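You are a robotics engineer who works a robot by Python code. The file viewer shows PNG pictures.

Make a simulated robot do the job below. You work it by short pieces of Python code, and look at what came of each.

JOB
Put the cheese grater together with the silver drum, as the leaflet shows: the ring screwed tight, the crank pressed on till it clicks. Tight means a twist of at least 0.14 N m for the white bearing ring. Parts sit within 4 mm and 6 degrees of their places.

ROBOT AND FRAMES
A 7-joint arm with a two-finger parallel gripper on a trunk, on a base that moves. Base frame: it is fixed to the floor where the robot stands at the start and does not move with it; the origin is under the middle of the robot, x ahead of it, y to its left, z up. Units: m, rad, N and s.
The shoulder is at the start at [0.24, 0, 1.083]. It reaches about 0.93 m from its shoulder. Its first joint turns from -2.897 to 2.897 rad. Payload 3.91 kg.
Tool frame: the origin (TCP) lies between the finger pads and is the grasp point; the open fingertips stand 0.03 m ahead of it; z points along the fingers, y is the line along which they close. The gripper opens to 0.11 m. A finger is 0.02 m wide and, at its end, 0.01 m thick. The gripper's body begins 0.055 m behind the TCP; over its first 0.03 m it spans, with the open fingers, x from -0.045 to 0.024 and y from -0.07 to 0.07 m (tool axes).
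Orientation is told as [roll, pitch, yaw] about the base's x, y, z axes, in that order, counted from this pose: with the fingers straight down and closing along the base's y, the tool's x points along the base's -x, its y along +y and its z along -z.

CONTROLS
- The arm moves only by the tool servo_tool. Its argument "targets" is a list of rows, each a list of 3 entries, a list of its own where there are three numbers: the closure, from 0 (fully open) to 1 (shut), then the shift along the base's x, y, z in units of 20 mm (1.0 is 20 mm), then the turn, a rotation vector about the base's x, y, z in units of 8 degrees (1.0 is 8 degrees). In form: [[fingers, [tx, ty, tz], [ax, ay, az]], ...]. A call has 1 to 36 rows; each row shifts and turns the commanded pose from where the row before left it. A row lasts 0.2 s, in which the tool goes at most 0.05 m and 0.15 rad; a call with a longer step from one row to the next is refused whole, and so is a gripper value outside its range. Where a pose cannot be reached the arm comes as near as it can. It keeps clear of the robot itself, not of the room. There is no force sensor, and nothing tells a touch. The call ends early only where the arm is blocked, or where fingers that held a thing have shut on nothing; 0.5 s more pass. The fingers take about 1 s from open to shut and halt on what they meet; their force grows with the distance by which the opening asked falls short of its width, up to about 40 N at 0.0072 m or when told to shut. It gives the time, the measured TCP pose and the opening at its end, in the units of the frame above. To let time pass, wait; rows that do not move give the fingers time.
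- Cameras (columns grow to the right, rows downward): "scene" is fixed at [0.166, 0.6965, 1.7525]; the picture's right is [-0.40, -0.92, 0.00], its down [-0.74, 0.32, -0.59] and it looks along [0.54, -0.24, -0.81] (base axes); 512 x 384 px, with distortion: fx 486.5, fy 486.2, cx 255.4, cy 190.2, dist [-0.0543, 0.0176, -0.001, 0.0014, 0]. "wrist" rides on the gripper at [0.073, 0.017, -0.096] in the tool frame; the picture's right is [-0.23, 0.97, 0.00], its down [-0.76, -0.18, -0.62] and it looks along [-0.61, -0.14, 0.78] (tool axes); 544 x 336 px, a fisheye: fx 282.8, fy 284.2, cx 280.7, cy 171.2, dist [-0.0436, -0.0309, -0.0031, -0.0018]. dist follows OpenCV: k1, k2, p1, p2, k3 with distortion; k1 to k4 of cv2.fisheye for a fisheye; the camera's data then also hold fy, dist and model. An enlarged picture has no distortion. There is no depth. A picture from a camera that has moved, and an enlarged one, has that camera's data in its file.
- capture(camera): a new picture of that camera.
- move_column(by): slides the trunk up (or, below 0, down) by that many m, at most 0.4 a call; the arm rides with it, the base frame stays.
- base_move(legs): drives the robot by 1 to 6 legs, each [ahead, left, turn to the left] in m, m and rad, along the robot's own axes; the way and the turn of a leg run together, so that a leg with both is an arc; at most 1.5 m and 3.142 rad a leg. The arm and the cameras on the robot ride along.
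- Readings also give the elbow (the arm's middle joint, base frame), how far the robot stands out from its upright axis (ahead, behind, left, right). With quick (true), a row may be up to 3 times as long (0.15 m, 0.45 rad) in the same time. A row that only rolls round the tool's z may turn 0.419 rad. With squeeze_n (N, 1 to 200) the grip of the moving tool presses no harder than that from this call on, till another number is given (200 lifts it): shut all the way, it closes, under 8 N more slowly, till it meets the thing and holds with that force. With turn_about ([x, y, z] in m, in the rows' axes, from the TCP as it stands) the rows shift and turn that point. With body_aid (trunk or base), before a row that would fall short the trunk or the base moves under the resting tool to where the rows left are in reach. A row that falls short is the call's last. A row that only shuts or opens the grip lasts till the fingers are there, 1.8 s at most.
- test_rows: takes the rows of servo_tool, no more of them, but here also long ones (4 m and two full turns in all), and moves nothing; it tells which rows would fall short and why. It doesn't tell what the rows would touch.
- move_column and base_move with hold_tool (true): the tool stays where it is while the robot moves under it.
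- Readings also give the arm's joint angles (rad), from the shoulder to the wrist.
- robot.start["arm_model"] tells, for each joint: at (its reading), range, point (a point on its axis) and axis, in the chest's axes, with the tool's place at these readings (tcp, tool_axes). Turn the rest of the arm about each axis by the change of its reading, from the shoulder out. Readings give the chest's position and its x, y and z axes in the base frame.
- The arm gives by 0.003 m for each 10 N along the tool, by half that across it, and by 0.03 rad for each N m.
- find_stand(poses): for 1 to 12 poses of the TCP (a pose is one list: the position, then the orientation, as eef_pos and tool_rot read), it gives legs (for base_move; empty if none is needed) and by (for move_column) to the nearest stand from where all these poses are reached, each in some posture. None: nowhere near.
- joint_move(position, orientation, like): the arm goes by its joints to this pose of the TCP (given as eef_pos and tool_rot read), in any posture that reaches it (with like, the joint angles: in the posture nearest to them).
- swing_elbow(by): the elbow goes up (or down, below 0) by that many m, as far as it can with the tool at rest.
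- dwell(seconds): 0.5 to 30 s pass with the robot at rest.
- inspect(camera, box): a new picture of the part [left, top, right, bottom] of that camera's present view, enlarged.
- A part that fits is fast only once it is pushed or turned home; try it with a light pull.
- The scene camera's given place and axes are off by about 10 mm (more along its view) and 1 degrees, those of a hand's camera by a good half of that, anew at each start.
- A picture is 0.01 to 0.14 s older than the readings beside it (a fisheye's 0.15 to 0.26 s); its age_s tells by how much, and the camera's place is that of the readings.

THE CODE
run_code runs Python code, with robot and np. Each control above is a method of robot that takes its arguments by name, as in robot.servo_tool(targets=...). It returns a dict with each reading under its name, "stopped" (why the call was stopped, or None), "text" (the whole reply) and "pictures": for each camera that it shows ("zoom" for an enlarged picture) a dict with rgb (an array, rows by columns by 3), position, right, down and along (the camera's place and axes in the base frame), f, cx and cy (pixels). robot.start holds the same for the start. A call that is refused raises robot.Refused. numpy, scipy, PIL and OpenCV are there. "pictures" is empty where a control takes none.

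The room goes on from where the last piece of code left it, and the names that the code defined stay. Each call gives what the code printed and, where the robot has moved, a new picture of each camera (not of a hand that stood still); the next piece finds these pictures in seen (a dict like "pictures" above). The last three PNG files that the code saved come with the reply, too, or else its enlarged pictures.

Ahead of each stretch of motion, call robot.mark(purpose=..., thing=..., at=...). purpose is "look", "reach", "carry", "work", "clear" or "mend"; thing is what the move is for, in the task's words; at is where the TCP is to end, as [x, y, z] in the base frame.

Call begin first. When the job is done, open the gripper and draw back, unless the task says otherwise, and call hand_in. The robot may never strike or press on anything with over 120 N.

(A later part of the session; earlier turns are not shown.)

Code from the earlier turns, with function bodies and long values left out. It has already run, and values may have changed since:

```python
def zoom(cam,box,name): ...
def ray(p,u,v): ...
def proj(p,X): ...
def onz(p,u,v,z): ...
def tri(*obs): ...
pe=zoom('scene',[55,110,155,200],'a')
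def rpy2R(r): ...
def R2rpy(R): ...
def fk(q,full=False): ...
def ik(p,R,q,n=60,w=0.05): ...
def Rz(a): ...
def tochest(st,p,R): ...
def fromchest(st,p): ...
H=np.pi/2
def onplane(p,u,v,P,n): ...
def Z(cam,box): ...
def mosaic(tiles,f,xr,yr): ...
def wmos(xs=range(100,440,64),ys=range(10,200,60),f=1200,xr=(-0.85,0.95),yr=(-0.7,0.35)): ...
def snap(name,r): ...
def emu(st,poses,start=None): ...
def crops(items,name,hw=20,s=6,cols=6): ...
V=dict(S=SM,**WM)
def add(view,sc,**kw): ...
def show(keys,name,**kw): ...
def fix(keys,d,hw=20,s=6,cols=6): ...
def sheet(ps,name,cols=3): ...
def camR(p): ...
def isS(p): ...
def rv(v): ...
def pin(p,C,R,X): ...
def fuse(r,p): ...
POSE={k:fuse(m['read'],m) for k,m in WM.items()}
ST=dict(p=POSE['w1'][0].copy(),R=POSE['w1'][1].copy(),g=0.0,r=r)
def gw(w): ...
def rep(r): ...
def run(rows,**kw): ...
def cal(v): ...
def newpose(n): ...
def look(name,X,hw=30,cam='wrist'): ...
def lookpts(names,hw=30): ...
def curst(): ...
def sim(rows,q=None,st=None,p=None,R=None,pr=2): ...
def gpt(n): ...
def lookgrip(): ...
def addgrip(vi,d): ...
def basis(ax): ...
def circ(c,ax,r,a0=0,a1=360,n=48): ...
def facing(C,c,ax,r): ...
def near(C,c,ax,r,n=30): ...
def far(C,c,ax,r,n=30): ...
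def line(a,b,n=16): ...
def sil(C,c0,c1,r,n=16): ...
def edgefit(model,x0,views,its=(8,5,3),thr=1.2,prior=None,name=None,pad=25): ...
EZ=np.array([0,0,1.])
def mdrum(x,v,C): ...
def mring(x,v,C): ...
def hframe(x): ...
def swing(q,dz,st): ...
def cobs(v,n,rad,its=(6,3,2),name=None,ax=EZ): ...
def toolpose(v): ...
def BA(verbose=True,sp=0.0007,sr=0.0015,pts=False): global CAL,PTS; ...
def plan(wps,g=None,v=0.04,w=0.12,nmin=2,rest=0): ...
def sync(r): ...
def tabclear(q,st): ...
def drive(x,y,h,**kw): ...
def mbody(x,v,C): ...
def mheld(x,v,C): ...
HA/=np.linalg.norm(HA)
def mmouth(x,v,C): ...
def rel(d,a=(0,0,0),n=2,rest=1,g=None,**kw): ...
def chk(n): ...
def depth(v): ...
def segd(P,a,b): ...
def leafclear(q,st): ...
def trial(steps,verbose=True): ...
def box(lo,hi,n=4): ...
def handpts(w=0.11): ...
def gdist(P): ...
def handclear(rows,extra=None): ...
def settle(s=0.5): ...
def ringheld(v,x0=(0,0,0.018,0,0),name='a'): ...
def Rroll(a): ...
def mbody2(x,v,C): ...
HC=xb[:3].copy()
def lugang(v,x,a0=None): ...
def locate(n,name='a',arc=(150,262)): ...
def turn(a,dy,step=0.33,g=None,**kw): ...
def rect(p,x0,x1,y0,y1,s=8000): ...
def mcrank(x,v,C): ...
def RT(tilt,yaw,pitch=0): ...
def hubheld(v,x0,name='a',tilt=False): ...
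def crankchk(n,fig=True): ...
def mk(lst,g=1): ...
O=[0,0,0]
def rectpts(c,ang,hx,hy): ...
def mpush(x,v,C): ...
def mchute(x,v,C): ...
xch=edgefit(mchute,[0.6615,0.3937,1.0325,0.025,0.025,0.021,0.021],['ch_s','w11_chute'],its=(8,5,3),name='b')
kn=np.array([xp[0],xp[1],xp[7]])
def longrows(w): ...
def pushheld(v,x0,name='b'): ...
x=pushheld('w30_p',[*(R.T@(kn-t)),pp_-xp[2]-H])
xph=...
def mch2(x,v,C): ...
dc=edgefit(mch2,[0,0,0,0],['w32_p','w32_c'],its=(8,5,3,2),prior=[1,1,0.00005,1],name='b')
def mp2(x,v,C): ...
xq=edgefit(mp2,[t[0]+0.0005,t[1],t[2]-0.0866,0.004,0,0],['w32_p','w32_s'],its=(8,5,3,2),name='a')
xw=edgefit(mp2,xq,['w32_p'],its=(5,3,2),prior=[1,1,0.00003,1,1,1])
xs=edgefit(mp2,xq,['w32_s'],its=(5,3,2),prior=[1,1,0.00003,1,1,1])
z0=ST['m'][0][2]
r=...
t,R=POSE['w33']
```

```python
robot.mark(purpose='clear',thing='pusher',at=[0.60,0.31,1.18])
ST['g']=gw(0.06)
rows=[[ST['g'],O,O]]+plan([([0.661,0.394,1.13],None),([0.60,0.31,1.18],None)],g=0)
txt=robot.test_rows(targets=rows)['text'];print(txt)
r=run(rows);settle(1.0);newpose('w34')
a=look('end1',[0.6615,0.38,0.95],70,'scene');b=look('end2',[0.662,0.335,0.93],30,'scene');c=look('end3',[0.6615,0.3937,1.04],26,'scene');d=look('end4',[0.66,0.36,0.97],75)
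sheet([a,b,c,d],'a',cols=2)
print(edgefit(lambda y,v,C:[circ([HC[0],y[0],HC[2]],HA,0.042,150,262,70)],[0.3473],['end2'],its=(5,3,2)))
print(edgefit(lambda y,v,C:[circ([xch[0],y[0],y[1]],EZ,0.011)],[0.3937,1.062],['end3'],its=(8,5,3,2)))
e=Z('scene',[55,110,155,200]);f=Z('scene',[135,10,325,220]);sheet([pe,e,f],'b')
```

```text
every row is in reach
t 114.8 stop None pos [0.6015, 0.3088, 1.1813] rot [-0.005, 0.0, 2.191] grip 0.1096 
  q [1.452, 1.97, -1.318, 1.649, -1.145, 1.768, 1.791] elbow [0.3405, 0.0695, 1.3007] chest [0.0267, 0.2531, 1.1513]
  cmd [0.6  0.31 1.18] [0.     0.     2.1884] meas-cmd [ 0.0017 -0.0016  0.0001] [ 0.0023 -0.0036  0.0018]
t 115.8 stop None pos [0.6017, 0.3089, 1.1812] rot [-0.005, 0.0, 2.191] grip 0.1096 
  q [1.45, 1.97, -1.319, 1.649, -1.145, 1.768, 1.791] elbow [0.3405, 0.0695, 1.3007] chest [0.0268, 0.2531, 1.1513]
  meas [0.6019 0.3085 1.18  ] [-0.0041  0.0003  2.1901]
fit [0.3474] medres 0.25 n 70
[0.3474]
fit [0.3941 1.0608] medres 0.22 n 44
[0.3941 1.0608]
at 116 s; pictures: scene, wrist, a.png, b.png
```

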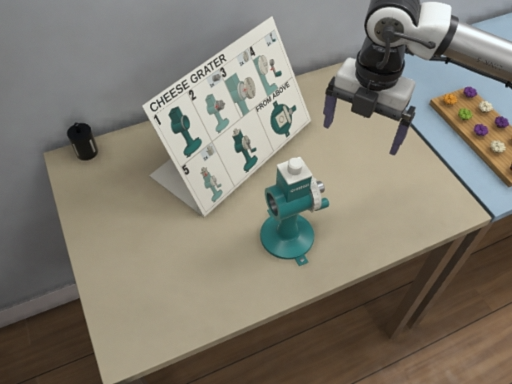

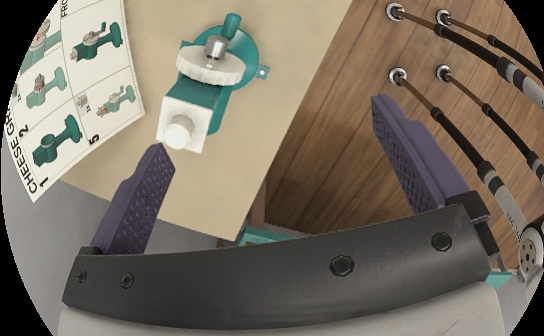

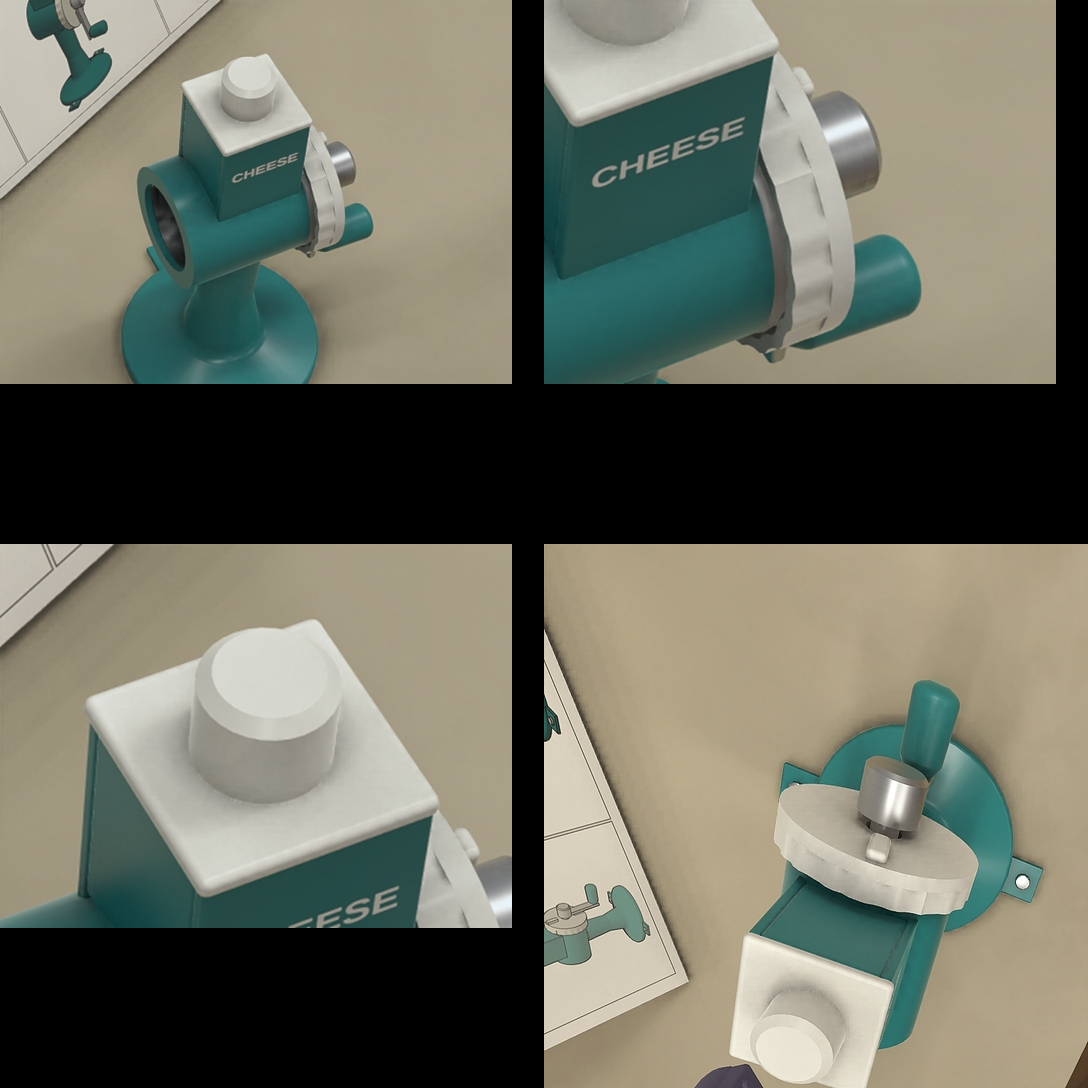

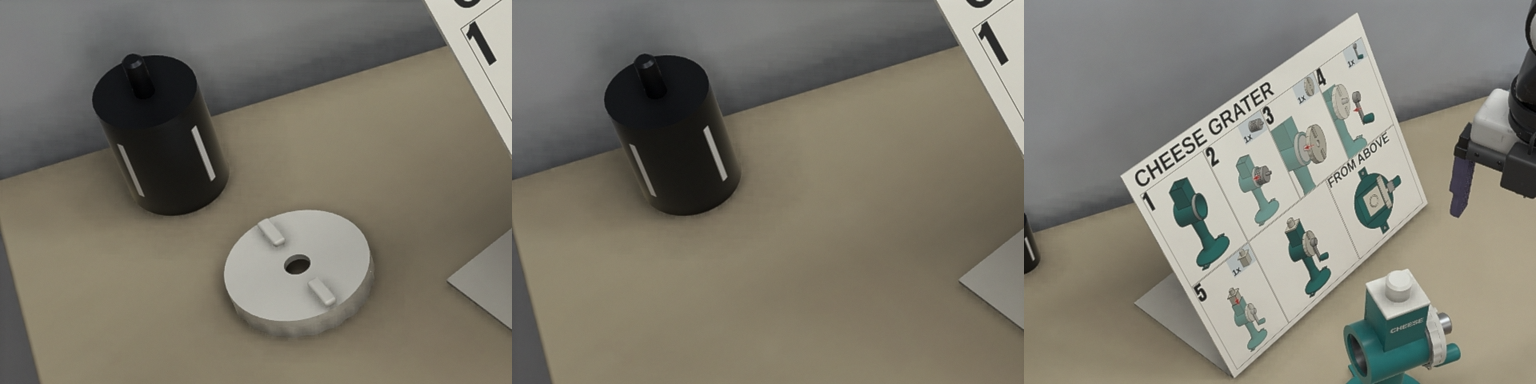

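Request:
hand_in()

```text
Handed in.
```

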